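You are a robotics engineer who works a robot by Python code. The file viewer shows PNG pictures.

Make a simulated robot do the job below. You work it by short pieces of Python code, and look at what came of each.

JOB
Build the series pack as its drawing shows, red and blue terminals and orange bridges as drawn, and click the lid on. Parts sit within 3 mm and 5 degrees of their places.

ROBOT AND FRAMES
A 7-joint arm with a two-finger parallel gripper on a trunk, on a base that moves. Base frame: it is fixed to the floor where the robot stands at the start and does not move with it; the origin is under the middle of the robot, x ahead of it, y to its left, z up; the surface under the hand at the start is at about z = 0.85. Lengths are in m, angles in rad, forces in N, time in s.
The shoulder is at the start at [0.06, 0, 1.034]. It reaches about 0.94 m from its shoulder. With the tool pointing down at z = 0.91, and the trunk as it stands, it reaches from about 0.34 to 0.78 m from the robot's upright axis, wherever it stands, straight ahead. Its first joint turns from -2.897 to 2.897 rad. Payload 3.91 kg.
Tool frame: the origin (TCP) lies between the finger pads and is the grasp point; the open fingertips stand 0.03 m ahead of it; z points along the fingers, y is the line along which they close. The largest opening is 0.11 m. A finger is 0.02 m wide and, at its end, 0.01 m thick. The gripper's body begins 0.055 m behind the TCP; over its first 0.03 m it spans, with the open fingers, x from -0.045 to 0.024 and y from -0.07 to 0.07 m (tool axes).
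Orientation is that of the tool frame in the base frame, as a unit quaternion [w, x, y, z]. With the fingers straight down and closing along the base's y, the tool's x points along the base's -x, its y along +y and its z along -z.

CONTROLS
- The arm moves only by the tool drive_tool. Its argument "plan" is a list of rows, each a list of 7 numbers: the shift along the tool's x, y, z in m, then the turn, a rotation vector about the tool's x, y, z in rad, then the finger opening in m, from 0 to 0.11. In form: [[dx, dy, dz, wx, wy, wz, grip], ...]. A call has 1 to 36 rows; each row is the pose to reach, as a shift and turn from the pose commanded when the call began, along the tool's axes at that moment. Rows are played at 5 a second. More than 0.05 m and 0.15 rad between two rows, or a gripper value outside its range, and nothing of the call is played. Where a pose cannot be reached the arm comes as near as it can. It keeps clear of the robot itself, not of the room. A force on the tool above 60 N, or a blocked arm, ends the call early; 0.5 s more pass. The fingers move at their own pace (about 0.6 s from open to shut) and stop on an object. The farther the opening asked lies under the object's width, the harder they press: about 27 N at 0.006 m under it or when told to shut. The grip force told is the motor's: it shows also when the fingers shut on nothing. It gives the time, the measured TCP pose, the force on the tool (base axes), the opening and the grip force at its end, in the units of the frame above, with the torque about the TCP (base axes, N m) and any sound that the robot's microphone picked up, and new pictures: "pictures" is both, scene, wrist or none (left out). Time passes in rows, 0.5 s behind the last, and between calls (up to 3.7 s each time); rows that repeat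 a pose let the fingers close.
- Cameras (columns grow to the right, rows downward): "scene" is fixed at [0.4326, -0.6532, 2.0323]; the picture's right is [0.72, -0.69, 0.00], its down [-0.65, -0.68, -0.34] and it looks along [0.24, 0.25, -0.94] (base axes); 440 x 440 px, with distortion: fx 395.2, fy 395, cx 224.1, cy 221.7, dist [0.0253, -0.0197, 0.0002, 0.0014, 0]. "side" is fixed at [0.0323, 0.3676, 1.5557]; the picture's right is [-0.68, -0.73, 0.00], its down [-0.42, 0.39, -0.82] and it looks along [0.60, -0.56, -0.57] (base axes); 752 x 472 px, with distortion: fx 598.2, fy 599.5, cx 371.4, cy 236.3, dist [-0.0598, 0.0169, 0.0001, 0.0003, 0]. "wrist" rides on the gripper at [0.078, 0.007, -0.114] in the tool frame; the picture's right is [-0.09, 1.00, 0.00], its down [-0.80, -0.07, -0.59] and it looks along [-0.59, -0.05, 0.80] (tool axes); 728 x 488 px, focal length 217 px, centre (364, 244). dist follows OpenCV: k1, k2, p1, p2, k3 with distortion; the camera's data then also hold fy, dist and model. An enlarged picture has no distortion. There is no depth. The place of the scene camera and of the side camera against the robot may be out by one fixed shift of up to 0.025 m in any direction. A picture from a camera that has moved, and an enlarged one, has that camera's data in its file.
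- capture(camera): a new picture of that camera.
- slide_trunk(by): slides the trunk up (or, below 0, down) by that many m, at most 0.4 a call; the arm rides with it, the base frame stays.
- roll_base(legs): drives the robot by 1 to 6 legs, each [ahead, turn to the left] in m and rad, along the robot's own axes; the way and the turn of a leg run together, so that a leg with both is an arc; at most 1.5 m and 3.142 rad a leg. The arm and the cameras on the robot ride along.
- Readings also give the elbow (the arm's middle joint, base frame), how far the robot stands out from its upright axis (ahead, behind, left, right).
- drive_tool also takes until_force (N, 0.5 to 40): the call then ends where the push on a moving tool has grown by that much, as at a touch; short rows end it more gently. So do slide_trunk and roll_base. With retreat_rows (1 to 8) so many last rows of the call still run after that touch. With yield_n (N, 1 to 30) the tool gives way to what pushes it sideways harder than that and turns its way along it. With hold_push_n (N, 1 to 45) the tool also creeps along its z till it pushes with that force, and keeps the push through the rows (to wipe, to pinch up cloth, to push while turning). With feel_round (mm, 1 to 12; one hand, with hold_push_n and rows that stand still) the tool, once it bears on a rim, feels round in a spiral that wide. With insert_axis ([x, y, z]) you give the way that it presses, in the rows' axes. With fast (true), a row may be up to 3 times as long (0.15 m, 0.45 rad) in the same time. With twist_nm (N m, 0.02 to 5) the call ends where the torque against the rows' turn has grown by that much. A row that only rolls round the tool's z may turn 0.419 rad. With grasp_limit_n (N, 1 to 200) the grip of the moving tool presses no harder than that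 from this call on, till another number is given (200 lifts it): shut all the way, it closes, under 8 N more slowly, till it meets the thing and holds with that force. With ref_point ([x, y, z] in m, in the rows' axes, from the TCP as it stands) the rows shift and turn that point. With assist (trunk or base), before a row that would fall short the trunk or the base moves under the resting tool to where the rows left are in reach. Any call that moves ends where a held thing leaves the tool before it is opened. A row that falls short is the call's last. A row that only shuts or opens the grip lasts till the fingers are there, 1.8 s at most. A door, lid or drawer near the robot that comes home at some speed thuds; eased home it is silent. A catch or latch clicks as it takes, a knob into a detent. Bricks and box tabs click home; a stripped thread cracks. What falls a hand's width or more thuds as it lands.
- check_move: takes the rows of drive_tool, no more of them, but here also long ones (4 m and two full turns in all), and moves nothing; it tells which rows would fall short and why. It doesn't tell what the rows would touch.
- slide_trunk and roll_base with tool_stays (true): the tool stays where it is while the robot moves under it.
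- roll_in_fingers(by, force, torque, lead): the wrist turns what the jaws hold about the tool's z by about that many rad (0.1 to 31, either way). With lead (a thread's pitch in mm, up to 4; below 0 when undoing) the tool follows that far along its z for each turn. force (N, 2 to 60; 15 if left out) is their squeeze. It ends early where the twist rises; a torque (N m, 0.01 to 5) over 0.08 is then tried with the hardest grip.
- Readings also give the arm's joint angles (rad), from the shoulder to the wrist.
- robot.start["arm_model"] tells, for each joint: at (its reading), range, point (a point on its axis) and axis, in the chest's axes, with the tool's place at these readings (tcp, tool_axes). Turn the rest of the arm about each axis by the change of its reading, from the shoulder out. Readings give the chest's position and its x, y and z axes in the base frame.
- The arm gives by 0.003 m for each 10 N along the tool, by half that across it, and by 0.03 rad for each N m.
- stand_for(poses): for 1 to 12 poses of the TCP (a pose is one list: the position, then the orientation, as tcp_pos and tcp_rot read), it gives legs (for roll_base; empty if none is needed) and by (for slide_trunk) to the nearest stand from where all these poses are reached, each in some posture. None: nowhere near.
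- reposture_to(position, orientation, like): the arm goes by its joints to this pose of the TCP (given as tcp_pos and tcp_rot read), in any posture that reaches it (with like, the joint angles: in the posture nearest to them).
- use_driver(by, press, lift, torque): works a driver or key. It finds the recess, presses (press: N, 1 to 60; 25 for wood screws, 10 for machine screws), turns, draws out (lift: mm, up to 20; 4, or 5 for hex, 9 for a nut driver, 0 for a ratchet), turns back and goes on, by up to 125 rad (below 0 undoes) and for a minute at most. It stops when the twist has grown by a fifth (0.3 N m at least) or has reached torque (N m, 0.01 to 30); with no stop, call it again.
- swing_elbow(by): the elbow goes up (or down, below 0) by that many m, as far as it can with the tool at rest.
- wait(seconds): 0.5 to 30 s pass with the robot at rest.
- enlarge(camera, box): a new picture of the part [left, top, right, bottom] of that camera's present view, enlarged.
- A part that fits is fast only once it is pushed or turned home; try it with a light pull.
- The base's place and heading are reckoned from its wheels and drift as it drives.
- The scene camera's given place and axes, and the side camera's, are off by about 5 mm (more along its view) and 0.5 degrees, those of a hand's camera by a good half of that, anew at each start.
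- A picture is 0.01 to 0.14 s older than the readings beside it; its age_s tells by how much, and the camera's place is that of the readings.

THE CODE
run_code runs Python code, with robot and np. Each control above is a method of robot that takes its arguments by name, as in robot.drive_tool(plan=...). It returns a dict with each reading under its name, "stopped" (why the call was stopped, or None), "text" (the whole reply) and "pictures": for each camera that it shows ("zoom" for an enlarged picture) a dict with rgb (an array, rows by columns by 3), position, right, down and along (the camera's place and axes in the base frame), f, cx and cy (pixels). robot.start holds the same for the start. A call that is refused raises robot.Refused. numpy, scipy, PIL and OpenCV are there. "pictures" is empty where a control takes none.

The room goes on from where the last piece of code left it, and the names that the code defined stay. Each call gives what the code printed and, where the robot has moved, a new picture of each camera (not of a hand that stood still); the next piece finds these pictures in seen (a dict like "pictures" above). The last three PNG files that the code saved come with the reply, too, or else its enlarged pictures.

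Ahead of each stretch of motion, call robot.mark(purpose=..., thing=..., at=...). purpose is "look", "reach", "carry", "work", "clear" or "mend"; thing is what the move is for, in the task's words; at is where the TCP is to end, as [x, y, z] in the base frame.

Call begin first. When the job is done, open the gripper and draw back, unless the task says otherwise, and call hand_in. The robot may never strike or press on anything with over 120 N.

Request:
begin()

```text
The code runs in /workdir/runs/start0.
t: 0.0
tcp_pos: [0.2704, -0.3112, 1.1807]
tcp_rot: [0.0, 0.001, 1.0, 0.0]
contact_force: [-0.1, -0.2, 0.1]
moment: [0.01, 0.0, 0.02]
finger_gap: 0.1101
finger_force: 0.1
joint angles: [-0.613, -0.297, -1.318, 1.796, -0.29, 1.428, -0.653]
elbow: [0.0007, -0.0895, 1.3999]
trunk travel left (down, up): [-0.479, 0.131]
robot x, y, heading: [0.0015, -0.0009, -0.0]
stands out: [0.325, 0.25, 0.258, 0.381]
chest position: [0.001, -0.0012, 1.0344]
chest axes: [[1.0, 0.0, 0.0], [0.0, 1.0, 0.0], [0.0, 0.0, 1.0]]
at 0 s; pictures: scene, wrist, side
```

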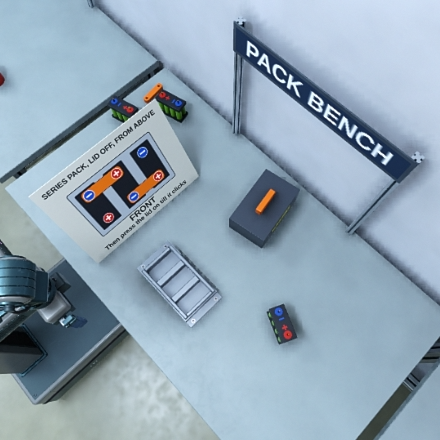

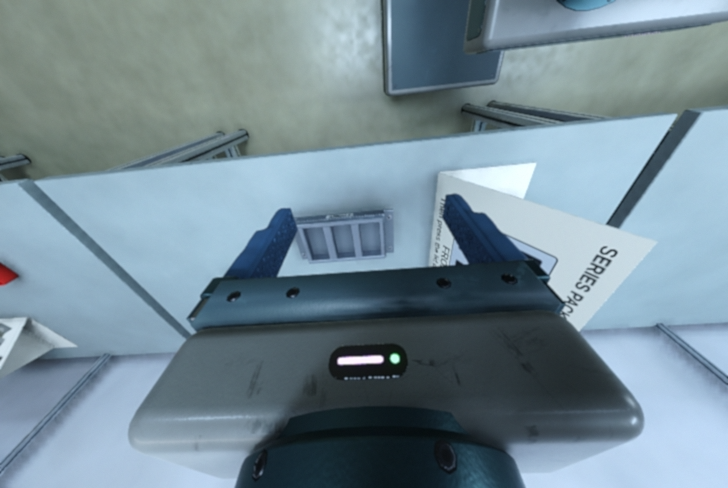

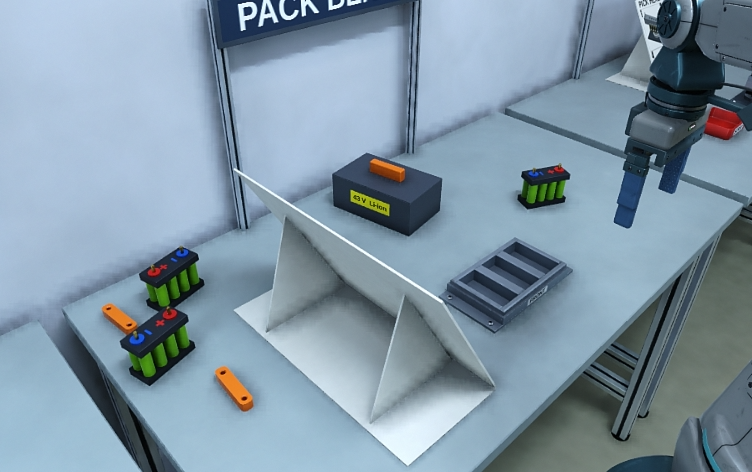

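```python
from PIL import Image
import cv2, json
print(robot.start.keys())
print(robot.start['arm_model'])
for k,p in robot.start['pictures'].items():
    print(k,{a:b for a,b in p.items() if a!='rgb'})
Z={}
def zoom(name,cam,box):
    r=robot.enlarge(camera=cam,box=box)
    p=r['pictures']['zoom']; Z[name]=p
    Image.fromarray(p['rgb']).save(name+'.png')
    print(name,p['rgb'].shape,{a:b for a,b in p.items() if a!='rgb'})
    return p
zoom('draw','scene',[20,95,210,270])
zoom('tray','scene',[130,235,230,335])
zoom('mods','scene',[100,65,200,145])
```

```text
dict_keys(['stopped', 'text', 't', 'tcp_pos', 'tcp_rot', 'contact_force', 'moment', 'finger_gap', 'finger_force', 'joint angles', 'elbow', 'trunk travel left (down, up)', 'robot x, y, heading', 'stands out', 'chest position', 'chest axes', 'pictures', 'arm_model'])
{'at': [-0.61244, -0.29601, -1.31842, 1.79664, -0.28938, 1.42698, -0.65223], 'range': [[-2.86234, 2.86234], [-1.46608, 2.05949], [-2.56563, 2.56563], [0.03491, 2.56563], [-2.86234, 2.86234], [-2.00713, 2.00713], [-3.00197, 3.00197]], 'point': [[0.06, 0.0, -0.1599], [0.06, 0.0, 0.0001], [0.0328, -0.0191, 0.1091], [-0.0022, -0.0884, 0.3663], [0.0834, -0.1674, 0.3861], [0.2706, -0.3104, 0.352], [0.2706, -0.3104, 0.282]], 'axis': [[0.0, 0.0, -1.0], [-0.5749, 0.8182, 0.0], [-0.2386, -0.1677, 0.9565], [0.6143, 0.7368, 0.2824], [0.7865, -0.6008, -0.1432], [0.607, 0.7947, 0.0], [0.0001, -0.0001, -1.0]], 'slides': [False, False, False, False, False, False, False], 'tcp': [0.2706, -0.3104, 0.147], 'tool_axes': [[-1.0, 0.0001, -0.0001], [0.0001, 1.0, -0.0001], [0.0001, -0.0001, -1.0]]}
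scene {'position': array([ 0.4326, -0.6532,  2.0323]), 'right': array([ 0.7229, -0.691 ,  0.    ]), 'down': array([-0.6497, -0.6797, -0.3406]), 'along': array([ 0.2353,  0.2462, -0.9402]), 'f': 395.2, 'cx': 224.1, 'cy': 221.7, 'fy': 395.0, 'dist': array([ 0.0253, -0.0197,  0.0002,  0.0014,  0.    ]), 'model': 'radial', 'age_s': 0.099}
wrist {'position': array([ 0.1926, -0.3038,  1.295 ]), 'right': array([8.820e-02, 9.961e-01, 8.000e-04]), 'down': array([ 0.8007, -0.0713,  0.5948]), 'along': array([ 0.5925, -0.0518, -0.8039]), 'f': 216.9, 'cx': 364.0, 'cy': 244.0, 'age_s': 0.02}
side {'position': array([0.0323, 0.3676, 1.5557]), 'right': array([-0.6816, -0.7317,  0.    ]), 'down': array([-0.4177,  0.3891, -0.8211]), 'along': array([ 0.6008, -0.5596, -0.5708]), 'f': 598.2, 'cx': 371.4, 'cy': 236.3, 'fy': 599.5, 'dist': array([-0.0598,  0.0169,  0.0001,  0.0003,  0.    ]), 'model': 'radial', 'age_s': 0.093}
draw (440, 440, 3) {'position': array([ 0.4326, -0.6532,  2.0323]), 'right': array([ 0.7229, -0.691 ,  0.    ]), 'down': array([-0.6497, -0.6797, -0.3406]), 'along': array([ 0.2353,  0.2462, -0.9402]), 'f': 918.5, 'cx': 472.7, 'cy': 310.8, 'age_s': 0.099}
tray (440, 440, 3) {'position': array([ 0.4326, -0.6532,  2.0323]), 'right': array([ 0.7229, -0.691 ,  0.    ]), 'down': array([-0.6497, -0.6797, -0.3406]), 'along': array([ 0.2353,  0.2462, -0.9402]), 'f': 1740.5, 'cx': 414.1, 'cy': -58.4, 'age_s': 0.099}
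mods (440, 440, 3) {'position': array([ 0.4326, -0.6532,  2.0323]), 'right': array([ 0.7229, -0.691 ,  0.    ]), 'down': array([-0.6497, -0.6797, -0.3406]), 'along': array([ 0.2353,  0.2462, -0.9402]), 'f': 1741.8, 'cx': 546.2, 'cy': 732.9, 'age_s': 0.099}
at 0 s; pictures: draw.png, tray.png, mods.png
```

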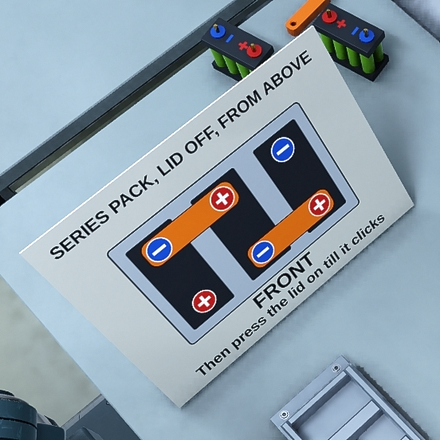

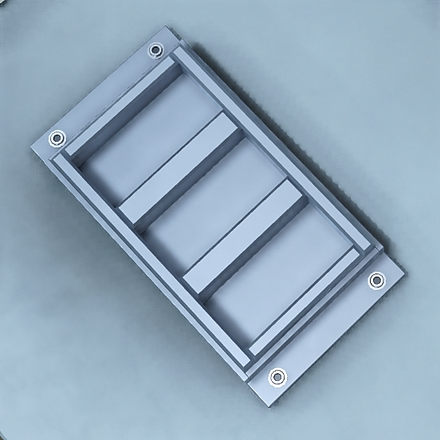

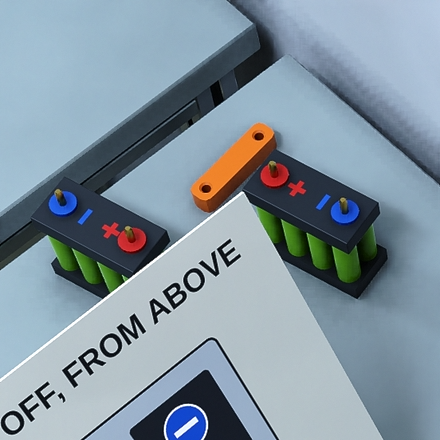

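```python
zoom('s_tray','side',[430,225,590,345])
zoom('s_mods','side',[85,235,275,420])
zoom('s_lid','side',[320,140,460,245])
```

```text
s_tray (472, 752, 3) {'position': array([0.0323, 0.3676, 1.5557]), 'right': array([-0.6816, -0.7317,  0.    ]), 'down': array([-0.4177,  0.3891, -0.8211]), 'along': array([ 0.6008, -0.5596, -0.5708]), 'f': 2333.0, 'cx': -168.7, 'cy': 44.3, 'age_s': 0.093}
s_mods (472, 752, 3) {'position': array([0.0323, 0.3676, 1.5557]), 'right': array([-0.6816, -0.7317,  0.    ]), 'down': array([-0.4177,  0.3891, -0.8211]), 'along': array([ 0.6008, -0.5596, -0.5708]), 'f': 1499.9, 'cx': 862.9, 'cy': 3.2, 'age_s': 0.093}
s_lid (472, 752, 3) {'position': array([0.0323, 0.3676, 1.5557]), 'right': array([-0.6816, -0.7317,  0.    ]), 'down': array([-0.4177,  0.3891, -0.8211]), 'along': array([ 0.6008, -0.5596, -0.5708]), 'f': 2685.0, 'cx': 292.2, 'cy': 432.4, 'age_s': 0.093}
at 0 s; pictures: s_tray.png, s_mods.png, s_lid.png
```

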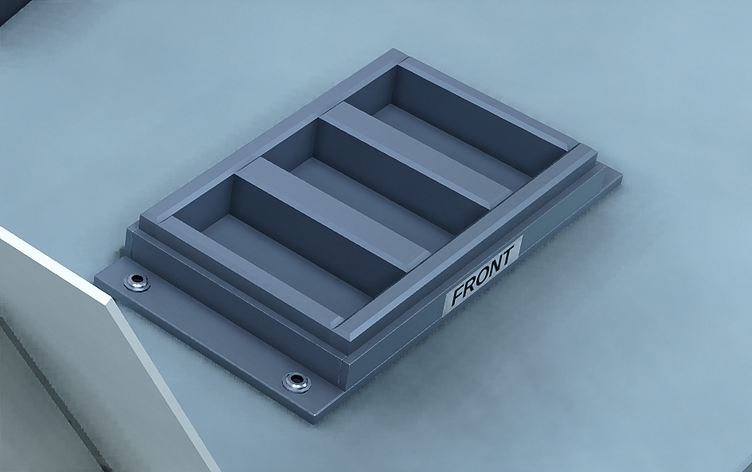

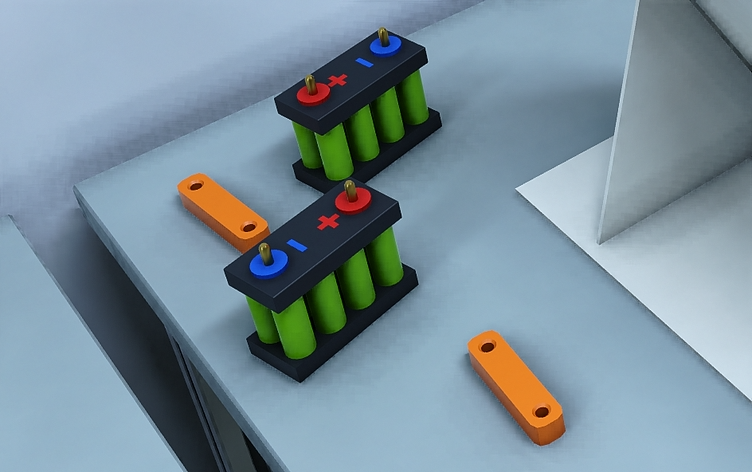

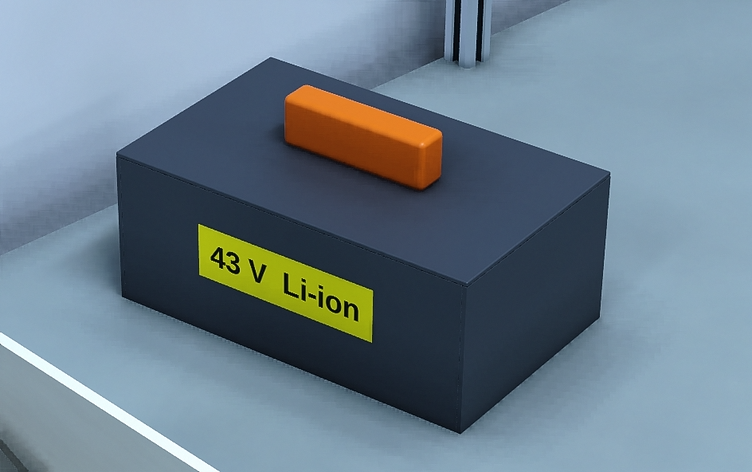

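```python
zoom('s_m1','side',[500,150,590,220])
zoom('m1','scene',[245,287,319,361])
zoom('lid','scene',[219,163,309,253])
```

```text
s_m1 (472, 752, 3) {'position': array([0.0323, 0.3676, 1.5557]), 'right': array([-0.6816, -0.7317,  0.    ]), 'down': array([-0.4177,  0.3891, -0.8211]), 'along': array([ 0.6008, -0.5596, -0.5708]), 'f': 4000.3, 'cx': -792.7, 'cy': 580.9, 'age_s': 0.093}
m1 (440, 440, 3) {'position': array([ 0.4326, -0.6532,  2.0323]), 'right': array([ 0.7229, -0.691 ,  0.    ]), 'down': array([-0.6497, -0.6797, -0.3406]), 'along': array([ 0.2353,  0.2462, -0.9402]), 'f': 2354.5, 'cx': -123.8, 'cy': -388.0, 'age_s': 0.099}
lid (440, 440, 3) {'position': array([ 0.4326, -0.6532,  2.0323]), 'right': array([ 0.7229, -0.691 ,  0.    ]), 'down': array([-0.6497, -0.6797, -0.3406]), 'along': array([ 0.2353,  0.2462, -0.9402]), 'f': 1932.6, 'cx': 25.4, 'cy': 287.0, 'age_s': 0.099}
at 0 s; pictures: s_m1.png, m1.png, lid.png
```

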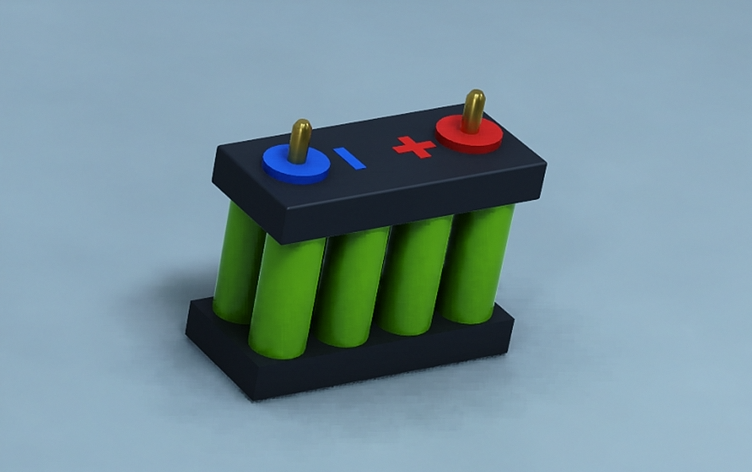

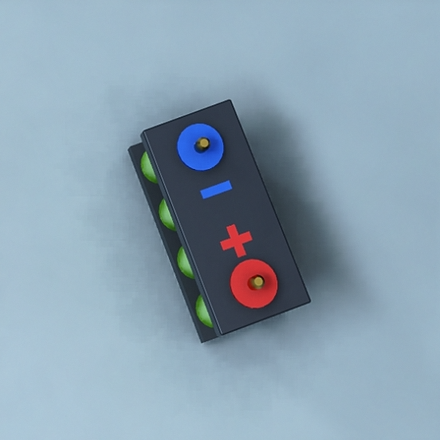

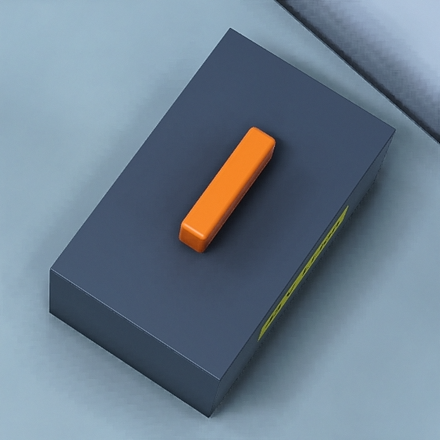

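```python
np.set_printoptions(precision=4,suppress=True,linewidth=150)
def ray(p,uv):
    x=(uv[0]-p['cx'])/p['f']; y=(uv[1]-p['cy'])/p.get('fy',p['f'])
    if 'dist' in p:
        q=cv2.undistortPoints(np.array([[[x,y]]],float),np.eye(3),np.array(p['dist']))[0,0]; x,y=q
    d=np.array(p['along'])+x*np.array(p['right'])+y*np.array(p['down'])
    return np.array(p['position']),d/np.linalg.norm(d)
def onz(p,uv,z):
    o,d=ray(p,uv); return o+d*(z-o[2])/d[2]
def tri(*obs):
    A=np.zeros((3,3));b=np.zeros(3);R=[]
    for p,uv in obs:
        o,d=ray(p,uv);M=np.eye(3)-np.outer(d,d);A+=M;b+=M@o;R.append((o,M))
    X=np.linalg.solve(A,b)
    return X,[round(1000*np.linalg.norm(M@(X-o)),1) for o,M in R]
def proj(p,X):
    X=np.atleast_2d(X)-p['position']
    z=X@p['along'];x=X@p['right']/z;y=X@p['down']/z
    if 'dist' in p:
        k1,k2,p1,p2,k3=p['dist'];r2=x*x+y*y;f=1+k1*r2+k2*r2**2+k3*r2**3
        x,y=x*f+2*p1*x*y+p2*(r2+2*x*x),y*f+p1*(r2+2*y*y)+2*p2*x*y
    return np.stack([x*p['f']+p['cx'],y*p.get('fy',p['f'])+p['cy']],-1)
pairs={
'm1 blue tip':(('m1',(204,143)),('s_m1',(302,122))),
'm1 red tip':(('m1',(259,281)),('s_m1',(477,92))),
'm1 top c1':(('m1',(229,99)),('s_m1',(217,147))),
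'm1 top c2':(('m1',(142,131)),('s_m1',(286,208))),
'm1 top c3':(('m1',(222,335)),('s_m1',(547,162))),
'm1 bot c2':(('m1',(128,147)),('s_m1',(253,401))),
'm1 bot c3':(('m1',(203,343)),('s_m1',(507,352))),
'lid a':(('lid',(232,28)),('s_lid',(117,153))),
'lid b':(('lid',(395,129)),('s_lid',(271,57))),
'lid c':(('lid',(219,379)),('s_lid',(610,172))),
'lid d':(('lid',(51,268)),('s_lid',(467,284))),
'lid c bot':(('lid',(209,417)),('s_lid',(600,317))),
'lid d bot':(('lid',(49,312)),('s_lid',(461,433))),
'screw1':(('tray',(156,49)),('s_tray',(136,279))),
'screw2':(('tray',(57,138)),('s_tray',(296,379))),
'flange FR':(('tray',(269,406)),('s_tray',(622,175))),
'flange FL':(('tray',(30,148)),('s_tray',(314,415))),
'm2 blue':(('mods',(59,191)),('s_mods',(264,245))),
'm2 red':(('mods',(128,229)),('s_mods',(350,182))),
'm3 red':(('mods',(273,162)),('s_mods',(309,76))),
'm3 blue':(('mods',(344,199)),('s_mods',(383,29))),
'b1 h1':(('mods',(258,136)),('s_mods',(195,185))),
'b1 h2':(('mods',(206,188)),('s_mods',(248,227))),
}
T={}
for k,v in pairs.items():
    X,e=tri(*[(Z[a],b) for a,b in v]);T[k]=X;print(k,X,e)
```

```text
m1 blue tip [ 0.6291 -0.6592  0.9469] [np.float64(6.1), np.float64(6.1)]
m1 red tip [ 0.6027 -0.7178  0.9467] [np.float64(6.5), np.float64(6.5)]
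m1 top c1 [ 0.655  -0.6536  0.9297] [np.float64(6.3), np.float64(6.3)]
m1 top c2 [ 0.6157 -0.6357  0.9299] [np.float64(5.9), np.float64(5.9)]
m1 top c3 [ 0.5765 -0.7232  0.9293] [np.float64(6.4), np.float64(6.4)]
m1 bot c2 [ 0.6165 -0.6355  0.8578] [np.float64(7.0), np.float64(7.0)]
m1 bot c3 [ 0.5768 -0.724   0.857 ] [np.float64(6.7), np.float64(6.7)]
lid a [ 0.9158 -0.3348  0.9387] [np.float64(5.7), np.float64(5.7)]
lid b [ 0.9374 -0.4537  0.9404] [np.float64(6.0), np.float64(6.0)]
lid c [ 0.7434 -0.491   0.939 ] [np.float64(6.1), np.float64(6.1)]
lid d [ 0.7209 -0.3716  0.9376] [np.float64(5.8), np.float64(5.8)]
lid c bot [ 0.744 -0.492  0.858] [np.float64(6.5), np.float64(6.5)]
lid d bot [ 0.7205 -0.3716  0.858 ] [np.float64(5.7), np.float64(5.7)]
screw1 [ 0.5349 -0.2831  0.8642] [np.float64(5.3), np.float64(5.3)]
screw2 [ 0.4444 -0.2838  0.8637] [np.float64(5.0), np.float64(5.0)]
flange FR [ 0.4288 -0.5164  0.8603] [np.float64(6.2), np.float64(6.2)]
flange FL [ 0.427  -0.275   0.8601] [np.float64(4.5), np.float64(4.5)]
m2 blue [0.7361 0.1912 0.9456] [np.float64(3.7), np.float64(3.7)]
m2 red [0.7518 0.1289 0.9462] [np.float64(3.7), np.float64(3.7)]
m3 red [0.8676 0.0991 0.9472] [np.float64(4.2), np.float64(4.2)]
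m3 blue [0.8835 0.0369 0.9472] [np.float64(4.7), np.float64(4.7)]
b1 h1 [0.9059 0.1788 0.8734] [np.float64(3.4), np.float64(3.4)]
b1 h2 [0.8435 0.17   0.872 ] [np.float64(3.5), np.float64(3.5)]
at 0 s; pictures: none, as the robot has not moved
```

```python
zoom('s_grip','side',[590,90,740,240])
zoom('robot','scene',[0,230,190,420])
zoom('w_tray','wrist',[270,180,420,290])
```

```text
s_grip (472, 752, 3) {'position': array([0.0323, 0.3676, 1.5557]), 'right': array([-0.6816, -0.7317,  0.    ]), 'down': array([-0.4177,  0.3891, -0.8211]), 'along': array([ 0.6008, -0.5596, -0.5708]), 'f': 1840.4, 'cx': -465.8, 'cy': 459.9, 'age_s': 0.093}
robot (440, 440, 3) {'position': array([ 0.4326, -0.6532,  2.0323]), 'right': array([ 0.7229, -0.691 ,  0.    ]), 'down': array([-0.6497, -0.6797, -0.3406]), 'along': array([ 0.2353,  0.2462, -0.9402]), 'f': 918.9, 'cx': 519.1, 'cy': -19.2, 'age_s': 0.099}
w_tray (488, 728, 3) {'position': array([ 0.1926, -0.3038,  1.295 ]), 'right': array([0.0882, 0.9961, 0.0008]), 'down': array([ 0.8007, -0.0713,  0.5948]), 'along': array([ 0.5925, -0.0518, -0.8039]), 'f': 962.1, 'cx': 448.3, 'cy': 283.9, 'age_s': 0.02}
at 0 s; pictures: s_grip.png, robot.png, w_tray.png
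```

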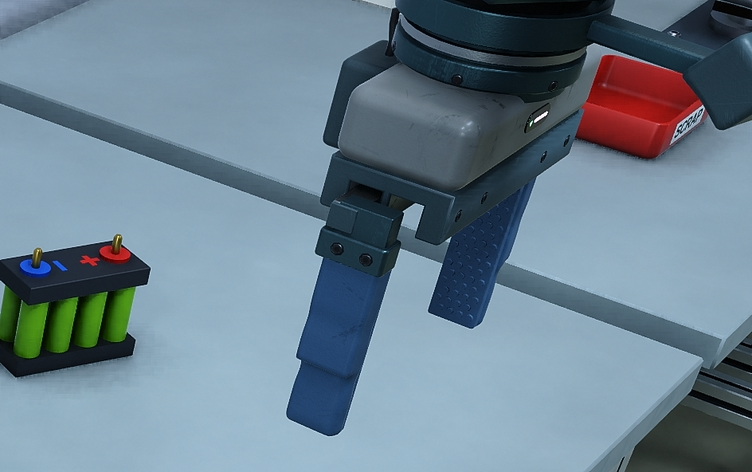

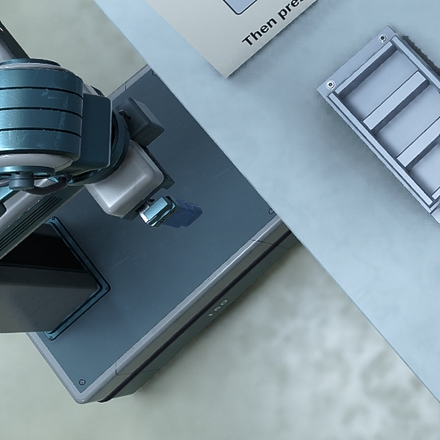

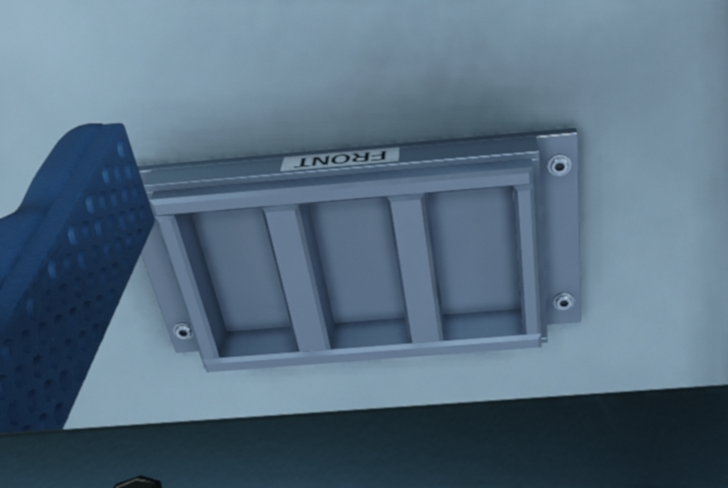

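```python
zoom('s_sign','side',[200,150,540,472])
zoom('w_base','wrist',[360,0,728,250])
zoom('s_base','side',[500,200,752,472])
```

```text
s_sign (472, 752, 3) {'position': array([0.0323, 0.3676, 1.5557]), 'right': array([-0.6816, -0.7317,  0.    ]), 'down': array([-0.4177,  0.3891, -0.8211]), 'along': array([ 0.6008, -0.5596, -0.5708]), 'f': 868.0, 'cx': 378.0, 'cy': 125.6, 'age_s': 0.093}
w_base (488, 728, 3) {'position': array([ 0.1926, -0.3038,  1.295 ]), 'right': array([0.0882, 0.9961, 0.0008]), 'down': array([ 0.8007, -0.0713,  0.5948]), 'along': array([ 0.5925, -0.0518, -0.8039]), 'f': 423.3, 'cx': 17.5, 'cy': 476.3, 'age_s': 0.02}
s_base (472, 752, 3) {'position': array([0.0323, 0.3676, 1.5557]), 'right': array([-0.6816, -0.7317,  0.    ]), 'down': array([-0.4177,  0.3891, -0.8211]), 'along': array([ 0.6008, -0.5596, -0.5708]), 'f': 1010.3, 'cx': 83.5, 'cy': 62.5, 'age_s': 0.093}
at 0 s; pictures: s_sign.png, w_base.png, s_base.png
```

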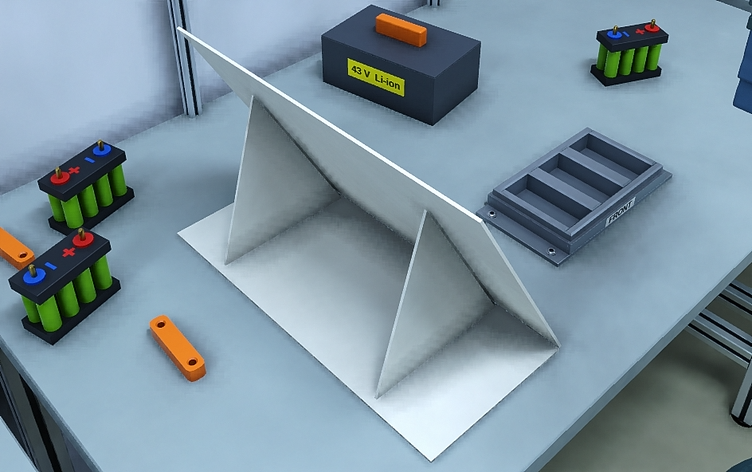

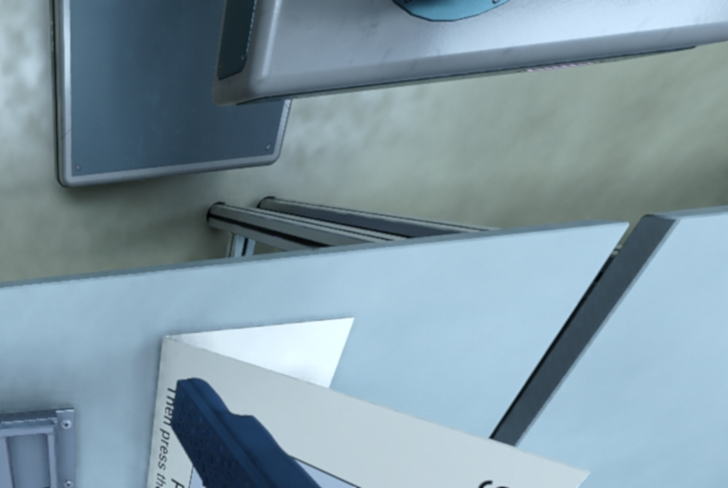

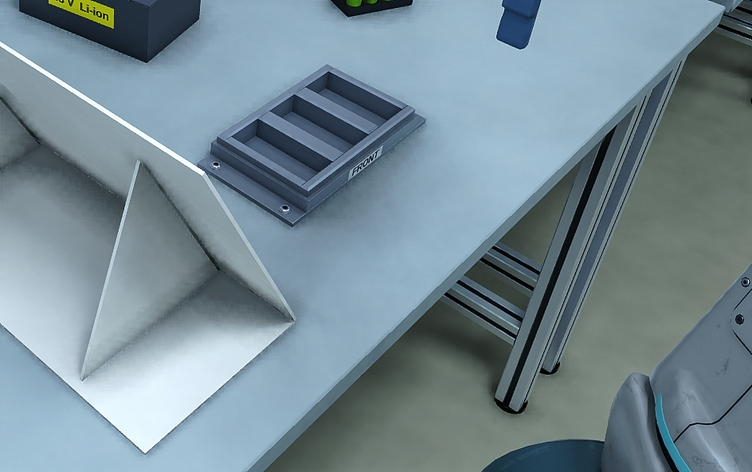

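```python
zoom('w_fl','wrist',[225,190,345,290])
zoom('w_fr','wrist',[410,180,530,280])
zoom('s_grip2','side',[600,155,700,235])
```

```text
w_fl (488, 728, 3) {'position': array([ 0.1926, -0.3038,  1.295 ]), 'right': array([0.0882, 0.9961, 0.0008]), 'down': array([ 0.8007, -0.0713,  0.5948]), 'along': array([ 0.5925, -0.0518, -0.8039]), 'f': 1058.3, 'cx': 749.5, 'cy': 263.5, 'age_s': 0.02}
w_fr (488, 728, 3) {'position': array([ 0.1926, -0.3038,  1.295 ]), 'right': array([0.0882, 0.9961, 0.0008]), 'down': array([ 0.8007, -0.0713,  0.5948]), 'along': array([ 0.5925, -0.0518, -0.8039]), 'f': 1058.3, 'cx': -153.3, 'cy': 312.3, 'age_s': 0.02}
s_grip2 (472, 752, 3) {'position': array([0.0323, 0.3676, 1.5557]), 'right': array([-0.6816, -0.7317,  0.    ]), 'down': array([-0.4177,  0.3891, -0.8211]), 'along': array([ 0.6008, -0.5596, -0.5708]), 'f': 3471.9, 'cx': -1263.8, 'cy': 479.3, 'age_s': 0.093}
at 0 s; pictures: w_fl.png, w_fr.png, s_grip2.png
```

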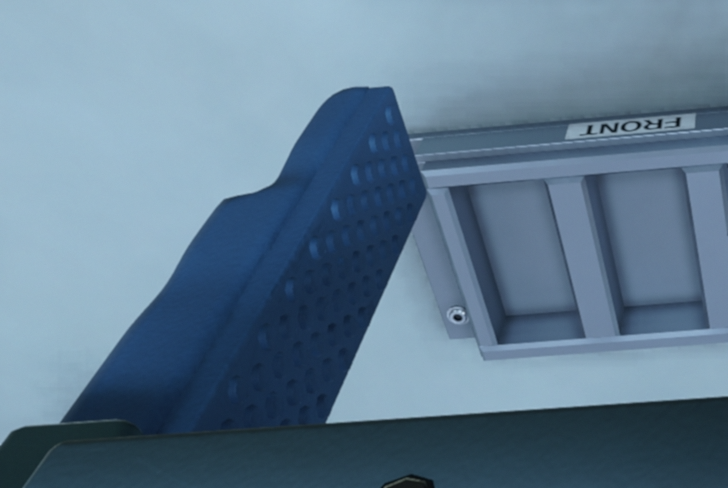

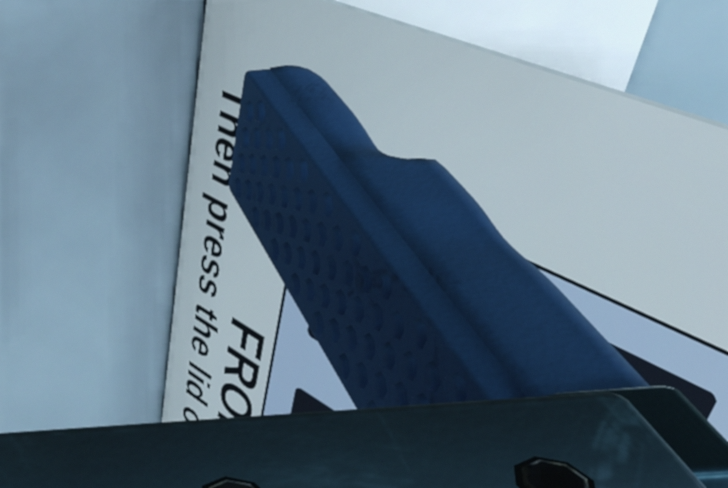

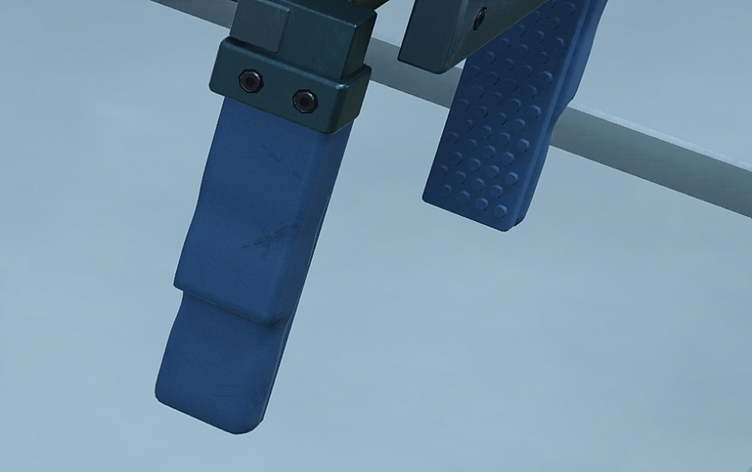

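```python
from scipy.spatial.transform import Rotation as Rot
from scipy.optimize import least_squares
def q2R(q): return Rot.from_quat([q[1],q[2],q[3],q[0]]).as_matrix()
def R2q(R):
    q=Rot.from_matrix(R).as_quat(); return [q[3],q[0],q[1],q[2]]
P0=np.array(robot.start['tcp_pos']);R0=q2R(robot.start['tcp_rot'])
for nm in ['w_fl','w_fr','s_grip2']:
    for sy in (-1,1):
        print(nm,sy,proj(Z[nm],[P0+R0@np.array([sx*0.01,sy*0.055,0.03]) for sx in (1,-1)]).round(0).tolist())
w=Z['w_fl']
print(R0.T@(w['position']-P0),R0.T@w['right'],R0.T@w['down'],R0.T@w['along'])
```

```text
w_fl -1 [[376.0, 83.0], [412.0, 194.0]]
w_fl 1 [[1116.0, 24.0], [1101.0, 143.0]]
w_fr -1 [[-527.0, 132.0], [-491.0, 243.0]]
w_fr 1 [[214.0, 72.0], [198.0, 192.0]]
s_grip2 -1 [[437.0, 264.0], [351.0, 231.0]]
s_grip2 1 [[192.0, 453.0], [104.0, 413.0]]
[ 0.0778  0.0072 -0.1143] [-0.0862  0.9963 -0.0008] [-0.8008 -0.0697 -0.5948] [-0.5926 -0.0506  0.8039]
at 0 s; pictures: none, as the robot has not moved
```

```python
for n in Z:
    Z[n]['cam']='wrist' if n.startswith('w_') else ('side' if n.startswith('s_') else 'scene')
    Z[n]['P']=P0;Z[n]['R']=R0
for c in ['scene','side','wrist']:
    Z[c+'0']=dict(robot.start['pictures'][c]);Z[c+'0'].update(cam=c,P=P0,R=R0)
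CAL={'scene':np.zeros(6),'side':np.zeros(6),'wrist':np.zeros(6)}
def cor(p,cal=None):
    if isinstance(p,str):p=Z[p]
    cal=cal or CAL
    c=cal[p['cam']];q=dict(p)
    if p['cam']=='wrist':
        dp=p['R']@c[:3];dR=Rot.from_rotvec(p['R']@c[3:]).as_matrix()
    else: dp=c[:3];dR=Rot.from_rotvec(c[3:]).as_matrix()
    q['position']=p['position']+dp
    for k in('right','down','along'):q[k]=dR@p[k]
    return q
obs={k:list(v) for k,v in pairs.items()}
obs['screw1'].append(('w_tray',(564,302)));obs['screw2'].append(('w_tray',(560,166)))
obs['screw3']=[('tray',(377,280)),('w_tray',(182,332))]
obs['flange FL'].append(('w_tray',(577,132)))
obs['rim BR']=[('s_tray',(394,48)),('w_tray',(206,372))]
obs['rim BL']=[('s_tray',(140,214)),('w_tray',(541,347)),('tray',(178,45))]
obs['sign top near']=[('draw',(19,252)),('s_sign',(484,221)),('w_base',(590,472))]
obs['sign top far']=[('draw',(313,26)),('s_sign',(178,28))]
obs['sign bot near']=[('draw',(181,406)),('s_sign',(560,346)),('w_base',(163,336))]
obs['sign foot']=[('s_sign',(431,461)),('w_base',(354,318))]
known=[]
def tp(x,y,z,P=P0,R=R0):return P+R@np.array([x,y,z])
known+= [('w_fl',(391,87),tp(.0093,-.055,.03)),('w_fl',(427,192),tp(-.0093,-.055,.03)),('w_fr',(246,71),tp(.0093,.055,.03)),('w_fr',(229,185),tp(-.0093,.055,.03)),
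 ('s_grip2',(507,232),tp(.0093,-.055,.03)),('s_grip2',(422,199),tp(-.0093,-.055,.03))]
ontable=['m1 bot c2','m1 bot c3','lid c bot','lid d bot','sign foot']
def bundle(obs,known,ontable,zt_prior=(0.85,0.005),verbose=True):
    names=list(obs)
    X0=np.array([tri(*[(cor(a),b) for a,b in obs[n]])[0] for n in names])
    def unpack(x): return {'scene':x[0:6]+np.r_[x[18:21],0,0,0],'side':x[6:12]+np.r_[x[18:21],0,0,0],'wrist':x[12:18]},x[21],x[22:].reshape(-1,3)
    f0={'scene':395,'side':598,'wrist':217}
    def res(x):
        cal,zt,X=unpack(x);r=[]
        r+=list(x[0:3]/.005)+list(x[3:6]/.007)+list(x[6:9]/.005)+list(x[9:12]/.007)+list(x[12:15]/.003)+list(x[15:18]/.004)+list(x[18:21]/.014)
        r.append((zt-zt_prior[0])/zt_prior[1])
        C={}
        def g(a):
            if a not in C:C[a]=cor(a,cal)
            return C[a]
        for n,Xi in zip(names,X):
            for a,b in obs[n]: r+=list((proj(g(a),Xi)[0]-b)/1.2)
            if n in ontable:r.append((Xi[2]-zt)/.0007)
        for a,b,Xi in known:
            p=g(a);s=p['f']/np.linalg.norm(Xi-p['position'])*0.0006
            r+=list((proj(p,Xi)[0]-b)/max(s,1.2))
        return np.array(r)
    s=least_squares(res,np.r_[np.zeros(21),.85,X0.ravel()],x_scale=0.001)
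    cal,zt,X=unpack(s.x)
    sd=np.sqrt(np.diag(np.linalg.inv(s.jac.T@s.jac)))
    if verbose:
        print('cost',s.cost,len(s.fun)-len(s.x),'zt',zt,sd[21]);print(cal)
        for n,Xi,e in zip(names,X,sd[22:].reshape(-1,3)):print(n,Xi,(e*1000).round(1))
    return cal,zt,dict(zip(names,X))
cal,zt,X=bundle(obs,known,ontable);CAL.update(cal)
```

```text
cost 17.3703619165773 59 zt 0.8508753406576595 0.0024296645561403553
{'scene': array([ 0.0027,  0.0072, -0.0113,  0.003 ,  0.0056, -0.0016]), 'side': array([ 0.007 ,  0.0093, -0.0085, -0.0006,  0.0013,  0.0036]), 'wrist': array([-0.001 , -0.0034,  0.003 ,  0.0003, -0.0041,  0.0014])}
m1 blue tip [ 0.6308 -0.6463  0.9396] [2.5 2.4 2.1]
m1 red tip [ 0.6044 -0.7046  0.9398] [2.5 2.6 2.1]
m1 top c1 [ 0.6565 -0.6406  0.9225] [2.7 2.4 2.2]
m1 top c2 [ 0.6174 -0.6228  0.9229] [2.5 2.3 2.1]
m1 top c3 [ 0.5783 -0.71    0.9228] [2.4 2.6 2.2]
m1 bot c2 [ 0.6175 -0.6226  0.8511] [2.5 2.3 2.5]
m1 bot c3 [ 0.5782 -0.7106  0.851 ] [2.5 2.7 2.5]
lid a [ 0.9166 -0.3225  0.9293] [3.9 2.  2.5]
lid b [ 0.9383 -0.4412  0.9309] [4.  2.2 2.6]
lid c [ 0.7446 -0.4785  0.9308] [3.  1.9 2.2]
lid d [ 0.7219 -0.3595  0.9295] [2.8 1.6 2.2]
lid c bot [ 0.7445 -0.4793  0.8507] [3.1 1.9 2.5]
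lid d bot [ 0.721  -0.3592  0.8507] [2.9 1.7 2.5]
screw1 [ 0.5359 -0.2713  0.8577] [1.9 1.3 2.3]
screw2 [ 0.4459 -0.2719  0.858 ] [1.5 1.2 2.2]
flange FR [ 0.4305 -0.504   0.8548] [1.6 1.8 2.3]
flange FL [ 0.4286 -0.2628  0.8549] [1.4 1.2 2.2]
m2 blue [0.7359 0.2021 0.9383] [3.3 3.1 2.5]
m2 red [0.7518 0.1401 0.9386] [3.3 2.9 2.5]
m3 red [0.8676 0.1104 0.9387] [3.8 2.9 2.6]
m3 blue [0.8837 0.0484 0.9385] [3.9 2.7 2.6]
b1 h1 [0.9054 0.19   0.8653] [4.3 3.4 3.1]
b1 h2 [0.8431 0.1811 0.8644] [3.9 3.2 3. ]
screw3 [ 0.5371 -0.4939  0.8581] [2.1 1.8 2.7]
rim BR [ 0.5489 -0.478   0.8809] [2.3 2.2 2.6]
rim BL [ 0.5481 -0.2862  0.8801] [1.9 1.3 2.2]
sign top near [ 0.3507 -0.0199  1.1131] [1.2 1.8 1.2]
sign top far [ 0.7701 -0.0152  1.1122] [3.2 2.5 2.1]
sign bot near [ 0.3539 -0.1691  0.8525] [1.4 1.5 2.6]
sign foot [0.3517 0.022  0.851 ] [1.6 2.2 2.4]
at 0 s; pictures: none, as the robot has not moved
```

```python
ZT=0.851
print('edge',[onz(cor('w_base'),uv,ZT) for uv in [(0,287),(628,223)]],[onz(cor('s_base'),uv,ZT) for uv in [(245,472),(725,8)]])
print('legs',[onz(cor('w_base'),uv,0) for uv in [(213,216),(264,207)]],[onz(cor('s_base'),uv,0) for uv in [(511,405),(547,367)]])
for z in (0.2,0.25,0.3,0.35):print('base',z,[onz(cor('w_base'),uv,z) for uv in [(59,187),(279,165)]])
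for z in (0.8,0.9,0.95,1.0):print('chest',z,[onz(cor('w_base'),uv,z) for uv in [(218,105),(700,47)]])
print('sign foot',[onz(cor('s_sign'),uv,ZT) for uv in [(177,234),(431,461)]])
print('b2',[onz(cor('s_mods'),uv,0.865) for uv in [(487.5,346.5),(541.5,411.5)]])
print('b1',[onz(cor('s_mods'),uv,0.865) for uv in [(195,185),(248,227)]])
print('posts',[onz(cor('side0'),uv,ZT) for uv in [(243,229),(410,153),(63,310)]])
def Rz(a): return Rot.from_rotvec([0,0,a]).as_matrix()
RD=np.diag([-1.,1,-1])
def Ry(deg): return Rz(np.radians(deg))@RD
def pose(p,deg):return list(map(float,p))+list(map(float,R2q(Ry(deg))))
ps={'m1':pose([.618,-.675,.93],66-0),'m2':pose([.744,.171,.93],-76),'m3':pose([.876,.079,.93],-76),'b1':pose([.874,.186,.885],8),'lid':pose([.83,-.40,.96],10),'tray':pose([.49,-.383,.93],0)}
for k in ps: print(k,robot.stand_for(poses=[ps[k],ps['tray']])['text'])
print(robot.stand_for(poses=list(ps.values()))['text'])
```

```text
edge [array([ 0.2905, -0.3327,  0.851 ]), array([0.2877, 0.236 , 0.851 ])] [array([ 0.2883, -0.0222,  0.851 ]), array([ 0.2954, -1.0053,  0.851 ])]
legs [array([0.3553, 0.1918, 0.    ]), array([0.3468, 0.3194, 0.    ])] [array([ 0.3533, -0.9664,  0.    ]), array([ 0.3493, -1.0942,  0.    ])]
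base 0.2 [array([ 0.2468, -0.2223,  0.2   ]), array([0.25  , 0.2344, 0.2   ])]
base 0.25 [array([ 0.2444, -0.2262,  0.25  ]), array([0.2474, 0.2096, 0.25  ])]
base 0.3 [array([ 0.2419, -0.2301,  0.3   ]), array([0.2448, 0.1848, 0.3   ])]
base 0.35 [array([ 0.2395, -0.234 ,  0.35  ]), array([0.2422, 0.16  , 0.35  ])]
chest 0.8 [array([ 0.1706, -0.1283,  0.8   ]), array([0.1693, 0.2615, 0.8   ])]
chest 0.9 [array([ 0.1752, -0.1646,  0.9   ]), array([0.1743, 0.1459, 0.9   ])]
chest 0.95 [array([ 0.1776, -0.1828,  0.95  ]), array([0.1767, 0.0881, 0.95  ])]
chest 1.0 [array([ 0.1799, -0.201 ,  1.    ]), array([0.1792, 0.0303, 1.    ])]
sign foot [array([0.7692, 0.0264, 0.851 ]), array([0.3514, 0.022 , 0.851 ])]
b2 [array([0.6463, 0.1206, 0.865 ]), array([0.5826, 0.1238, 0.865 ])]
b1 [array([0.9065, 0.1901, 0.865 ]), array([0.8427, 0.1814, 0.865 ])]
posts [array([ 0.9732, -0.1245,  0.851 ]), array([ 0.9786, -0.627 ,  0.851 ]), array([0.9738, 0.2483, 0.851 ])]
m1 legs: [[0.0, -1.374], [0.3824, 0.0], [0.0, 1.374]]
by: 0.0
m2 legs: [[0.0, -0.464], [0.1677, 0.0], [0.0, 0.464]]
by: 0.1
m3 legs: [[0.0, -0.244], [0.3092, 0.0], [0.0, 0.244]]
by: -0.2
b1 legs: [[0.0, -0.244], [0.3092, 0.0], [0.0, 0.244]]
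by: -0.2
lid legs: [[0.0, -0.785], [0.4243, 0.0], [0.0, 0.785]]
by: -0.2
tray legs: []
by: 0.0
legs: [[0.0, -0.464], [0.3354, 0.0], [0.0, 0.464]]
by: -0.2
at 0 s; pictures: scene, wrist, side
```

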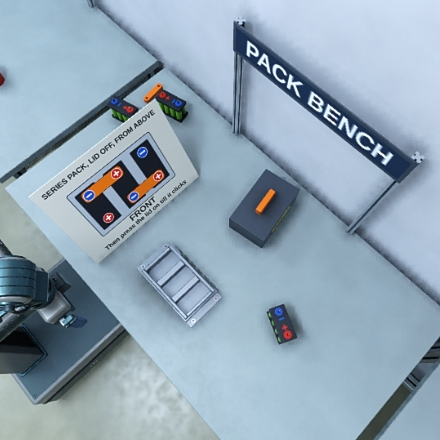

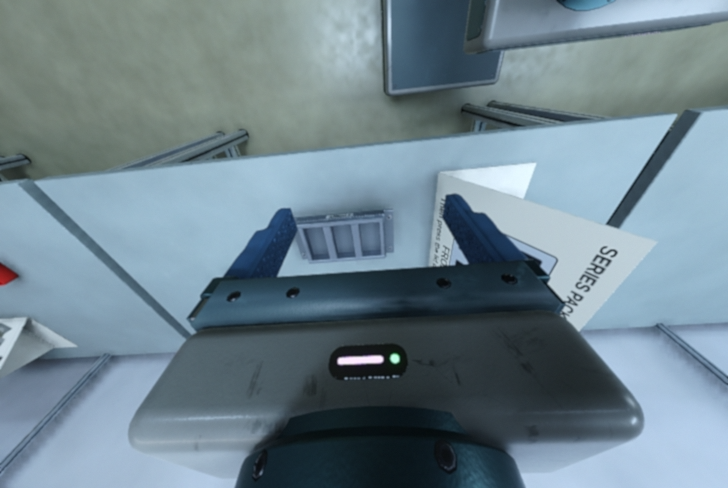

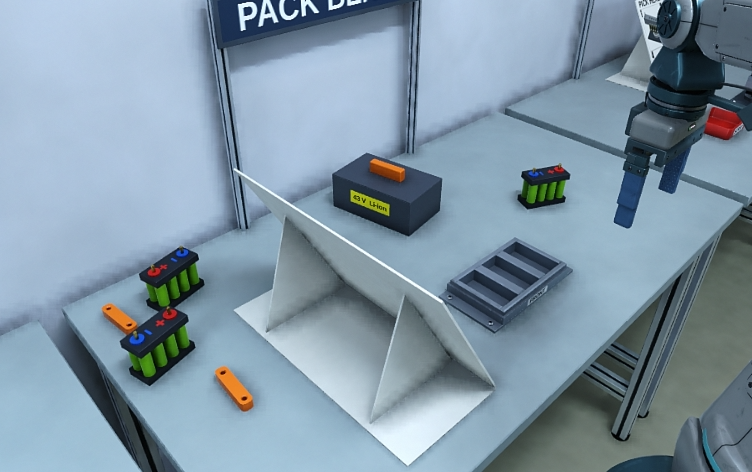

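```python
def zoom(name,cam,box,show=True):
    r=robot.enlarge(camera=cam,box=[int(round(b)) for b in box])
    p=r['pictures']['zoom']; Z[name]=p; p['cam']=cam; p['P']=np.array(ST['tcp_pos']); p['R']=q2R(ST['tcp_rot'])
    if show: Image.fromarray(p['rgb']).save(name+'.png')
    return p
ST=robot.start
print('col',[onz(cor('robot'),uv,0.22) for uv in [(110,288),(52,338),(78,402),(285,222)]])
print('carriage top',[onz(cor('w_base'),uv,0.874) for uv in [(250,92),(262,0),(728,35),(455,20)]])
zoom('w_car','wrist',[440,0,728,120])
zoom('s_arm','side',[600,0,752,160])
zoom('arm','scene',[0,220,110,380])
```

```text
col [array([-0.0942, -0.0802,  0.22  ]), array([-0.2218, -0.0782,  0.22  ]), array([-0.2488, -0.2006,  0.22  ]), array([ 0.2167, -0.213 ,  0.22  ])]
carriage top [array([ 0.1688, -0.1332,  0.874 ]), array([ 0.1225, -0.136 ,  0.874 ]), array([0.1683, 0.1902, 0.874 ]), array([ 0.1438, -0.0023,  0.874 ])]
at 0 s; pictures: w_car.png, s_arm.png, arm.png
```

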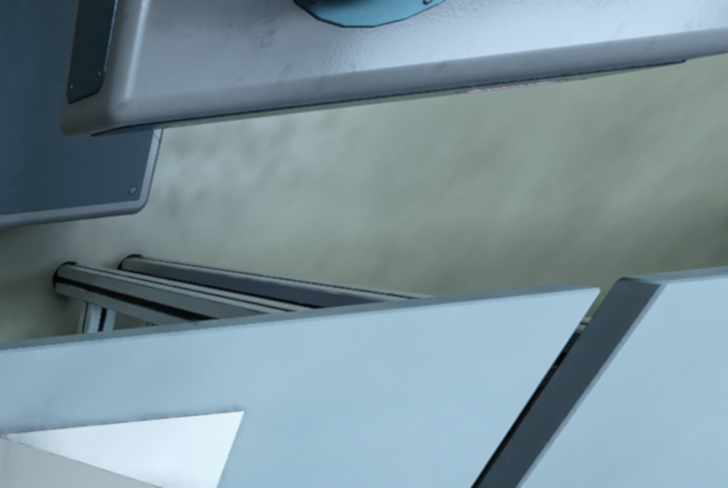

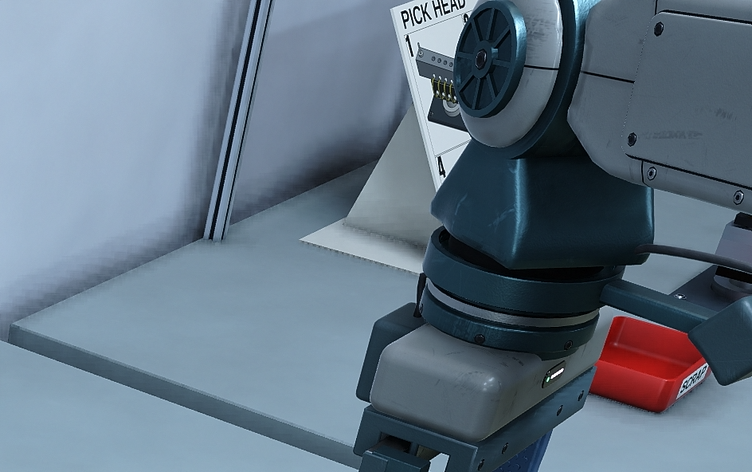

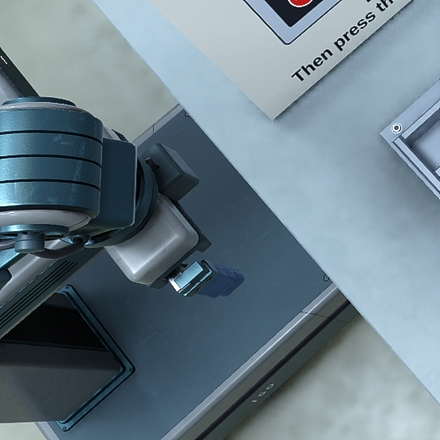

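```python
AM=robot.start['arm_model']
AT=np.array(AM['at']);PT=np.array(AM['point']);AX=np.array(AM['axis']);AX/=np.linalg.norm(AX,axis=1)[:,None];RG=np.array(AM['range'])
def fk(q,chest):
    R=np.eye(3);t=np.zeros(3);Ts=[]
    for i in range(7):
        Ri=Rot.from_rotvec(AX[i]*(q[i]-AT[i])).as_matrix();ti=PT[i]-Ri@PT[i]
        t=R@ti+t;R=R@Ri;Ts.append((R,t+chest))
    f=lambda i,p:Ts[i][0]@p+Ts[i][1]
    return dict(S=f(1,PT[1]),U=f(2,PT[1]+AX[2]*.38),E=f(3,PT[3]),F=f(3,PT[5]-AX[4]*.35),W=f(5,PT[5]),P=f(6,np.array(AM['tcp'])),R=Ts[6][0]@np.array(AM['tool_axes']).T)
def ik(P,R,chest,q0=None):
    S=chest+PT[1];W=P-R[:,2]*.205;az=np.arctan2(W[1]-S[1],W[0]-S[0])
    if q0 is None:
        yaw=np.arctan2(-R[1,0],-R[0,0]);q0=np.array([-az,.7,0,1.4,0,1.0,np.clip((az-yaw+np.pi)%(2*np.pi)-np.pi,-2.9,2.9)])
    def r(q):
        k=fk(q,chest);return np.r_[k['P']-P,.3*Rot.from_matrix(k['R']@R.T).as_rotvec(),.01*q[2]]
    s=least_squares(r,q0,bounds=(RG[:,0],RG[:,1]));return s.x,np.linalg.norm(s.fun[:6])
sg=np.array([[x,-.018+.011*(x-.35)-t*.151,1.113-t*.262] for x in np.linspace(.35,.772,43) for t in np.linspace(0,1,15)])
def segd(a,b):
    t=np.clip((sg-a)@(b-a)/((b-a)@(b-a)),0,1);return np.linalg.norm(sg-(a+t[:,None]*(b-a)),axis=1).min()
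def clear(k):return np.array([segd(k['S'],k['U']),segd(k['S'],k['E']),segd(k['F'],k['W']),segd(k['E'],k['W']),segd(k['W'],k['P'])]).round(3)
def Rt(yaw,tilt): return Rz(np.radians(yaw))@Rot.from_rotvec([0,-np.radians(tilt),0]).as_matrix()@RD
tg={'m1':([.617,-.675,.935],Ry(65.6)),'m2':([.744,.171,.935],Ry(-75.6)),'m3':([.876,.079,.935],Ry(-75.4)),'b2':([.614,.122,.883],Ry(-3)),'lid':([.83,-.40,.963],Ry(10.7)),
 'left':([.49,-.32,.94],Ry(0))}
for a in (0,15,25):
    R=Rt(8,a);tg['b1_%d'%a]=(np.array([.874,.186,.856])-.03*R[:,2],R)
R=Rt(-90,25);tg['b1pl']=(np.array([.521,-.351,.935])-.03*R[:,2],R)
for ch in ([.15,-.125,1.165],[.15,-.10,1.165],[.14,-.11,1.165]):
    print(ch)
    for n,(P,R) in tg.items():
        q,e=ik(np.array(P),R,np.array(ch));print('  ',n,q.round(2),round(e,4),clear(fk(q,np.array(ch))))
r=robot.check_move(plan=[[-.2,0,.1,0,0,0,.1]]);print({k:v for k,v in r.items() if k!='pictures'})
```

```text
[0.15, -0.125, 1.165]
   m1 [ 0.93  1.16  0.    0.94 -0.    1.04 -2.08] 0.0 [0.184 0.184 0.461 0.431 0.516]
   m2 [-0.51  0.95  0.    1.38 -0.    0.81  1.83] 0.0 [0.146 0.134 0.177 0.171 0.185]
   m3 [-0.3   1.2   0.    0.84 -0.    1.1   1.61] 0.0 [0.124 0.112 0.1   0.091 0.139]
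   b2 [-0.55  0.82 -0.    1.93 -0.    0.4   0.6 ] 0.0 [0.159 0.149 0.129 0.125 0.139]
   lid [ 0.42  1.09  0.    0.99 -0.    1.06 -0.6 ] 0.0 [0.177 0.174 0.344 0.318 0.267]
   left [ 0.61  0.52 -0.    2.38 -0.    0.24 -0.61] 0.0 [0.184 0.184 0.279 0.279 0.177]
   b1_0 [-0.44  1.57  0.    0.21 -0.    1.36  0.3 ] 0.0026 [0.052 0.026 0.075 0.054 0.223]
   b1_15 [-0.46  1.22 -0.    0.98 -0.13  0.7   0.41] 0.0 [0.113 0.099 0.148 0.133 0.198]
   b1_25 [-0.48  1.15 -0.    1.2  -0.37  0.41  0.65] 0.0 [0.122 0.109 0.149 0.138 0.191]
   b1pl [ 0.39  0.51 -0.    2.4  -1.42  0.41  2.56] 0.0 [0.184 0.184 0.222 0.222 0.204]
[0.15, -0.1, 1.165]
   m1 [ 0.95  1.24  0.    0.77 -0.    1.13 -2.1 ] 0.0 [0.17  0.17  0.433 0.405 0.516]
   m2 [-0.47  0.93 -0.    1.44 -0.    0.78  1.79] 0.0 [0.139 0.129 0.18  0.175 0.185]
   m3 [-0.26  1.18  0.    0.9  -0.    1.06  1.58] 0.0 [0.117 0.105 0.104 0.096 0.139]
   b2 [-0.5   0.81 -0.    1.97 -0.    0.37  0.55] 0.0 [0.15  0.141 0.13  0.127 0.139]
   lid [ 0.45  1.13  0.    0.91 -0.    1.1  -0.64] 0.0 [0.16  0.156 0.328 0.301 0.267]
   left [ 0.67  0.54 -0.    2.34 -0.    0.27 -0.67] 0.0 [0.17  0.17  0.279 0.279 0.177]
   b1_0 [-0.41  1.44  0.    0.48 -0.    1.22  0.27] 0.0 [0.075 0.058 0.121 0.092 0.225]
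   b1_15 [-0.43  1.19 -0.    1.05 -0.12  0.65  0.38] 0.0 [0.109 0.096 0.156 0.144 0.198]
   b1_25 [-0.45  1.12 -0.    1.26 -0.37  0.37  0.63] 0.0 [0.118 0.105 0.155 0.146 0.191]
   b1pl [ 0.45  0.52 -0.    2.37 -1.44  0.39  2.5 ] 0.0 [0.17  0.17  0.222 0.222 0.204]
[0.14, -0.11, 1.165]
   m1 [ 0.94  1.23  0.    0.79 -0.    1.12 -2.08] 0.0 [0.184 0.184 0.439 0.411 0.516]
   m2 [-0.48  0.96  0.    1.37 -0.    0.81  1.8 ] 0.0 [0.144 0.132 0.178 0.173 0.185]
   m3 [-0.27  1.23  0.    0.79 -0.    1.12  1.59] 0.0 [0.117 0.104 0.1   0.091 0.139]
   b2 [-0.51  0.82 -0.    1.92 -0.    0.4   0.56] 0.0 [0.158 0.148 0.13  0.126 0.139]
   lid [ 0.43  1.15  0.    0.87 -0.    1.12 -0.62] 0.0 [0.171 0.167 0.327 0.3   0.267]
   left [ 0.63  0.54 -0.    2.33 -0.    0.27 -0.63] 0.0 [0.184 0.184 0.279 0.279 0.177]
   b1_0 [-0.41  1.57  0.    0.21 -0.    1.35  0.27] 0.005 [0.052 0.028 0.08  0.06  0.22 ]
   b1_15 [-0.44  1.23 -0.    0.96 -0.12  0.7   0.38] 0.0 [0.109 0.094 0.15  0.136 0.198]
   b1_25 [-0.46  1.15 -0.    1.18 -0.34  0.41  0.6 ] 0.0 [0.12  0.106 0.151 0.141 0.191]
   b1pl [ 0.42  0.52 -0.    2.35 -1.38  0.4   2.48] 0.0 [0.183 0.183 0.222 0.222 0.204]
{'stopped': None, 'text': 'every row is in reach', 'every row is in reach': ''}
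at 0 s; pictures: scene, wrist, side
```

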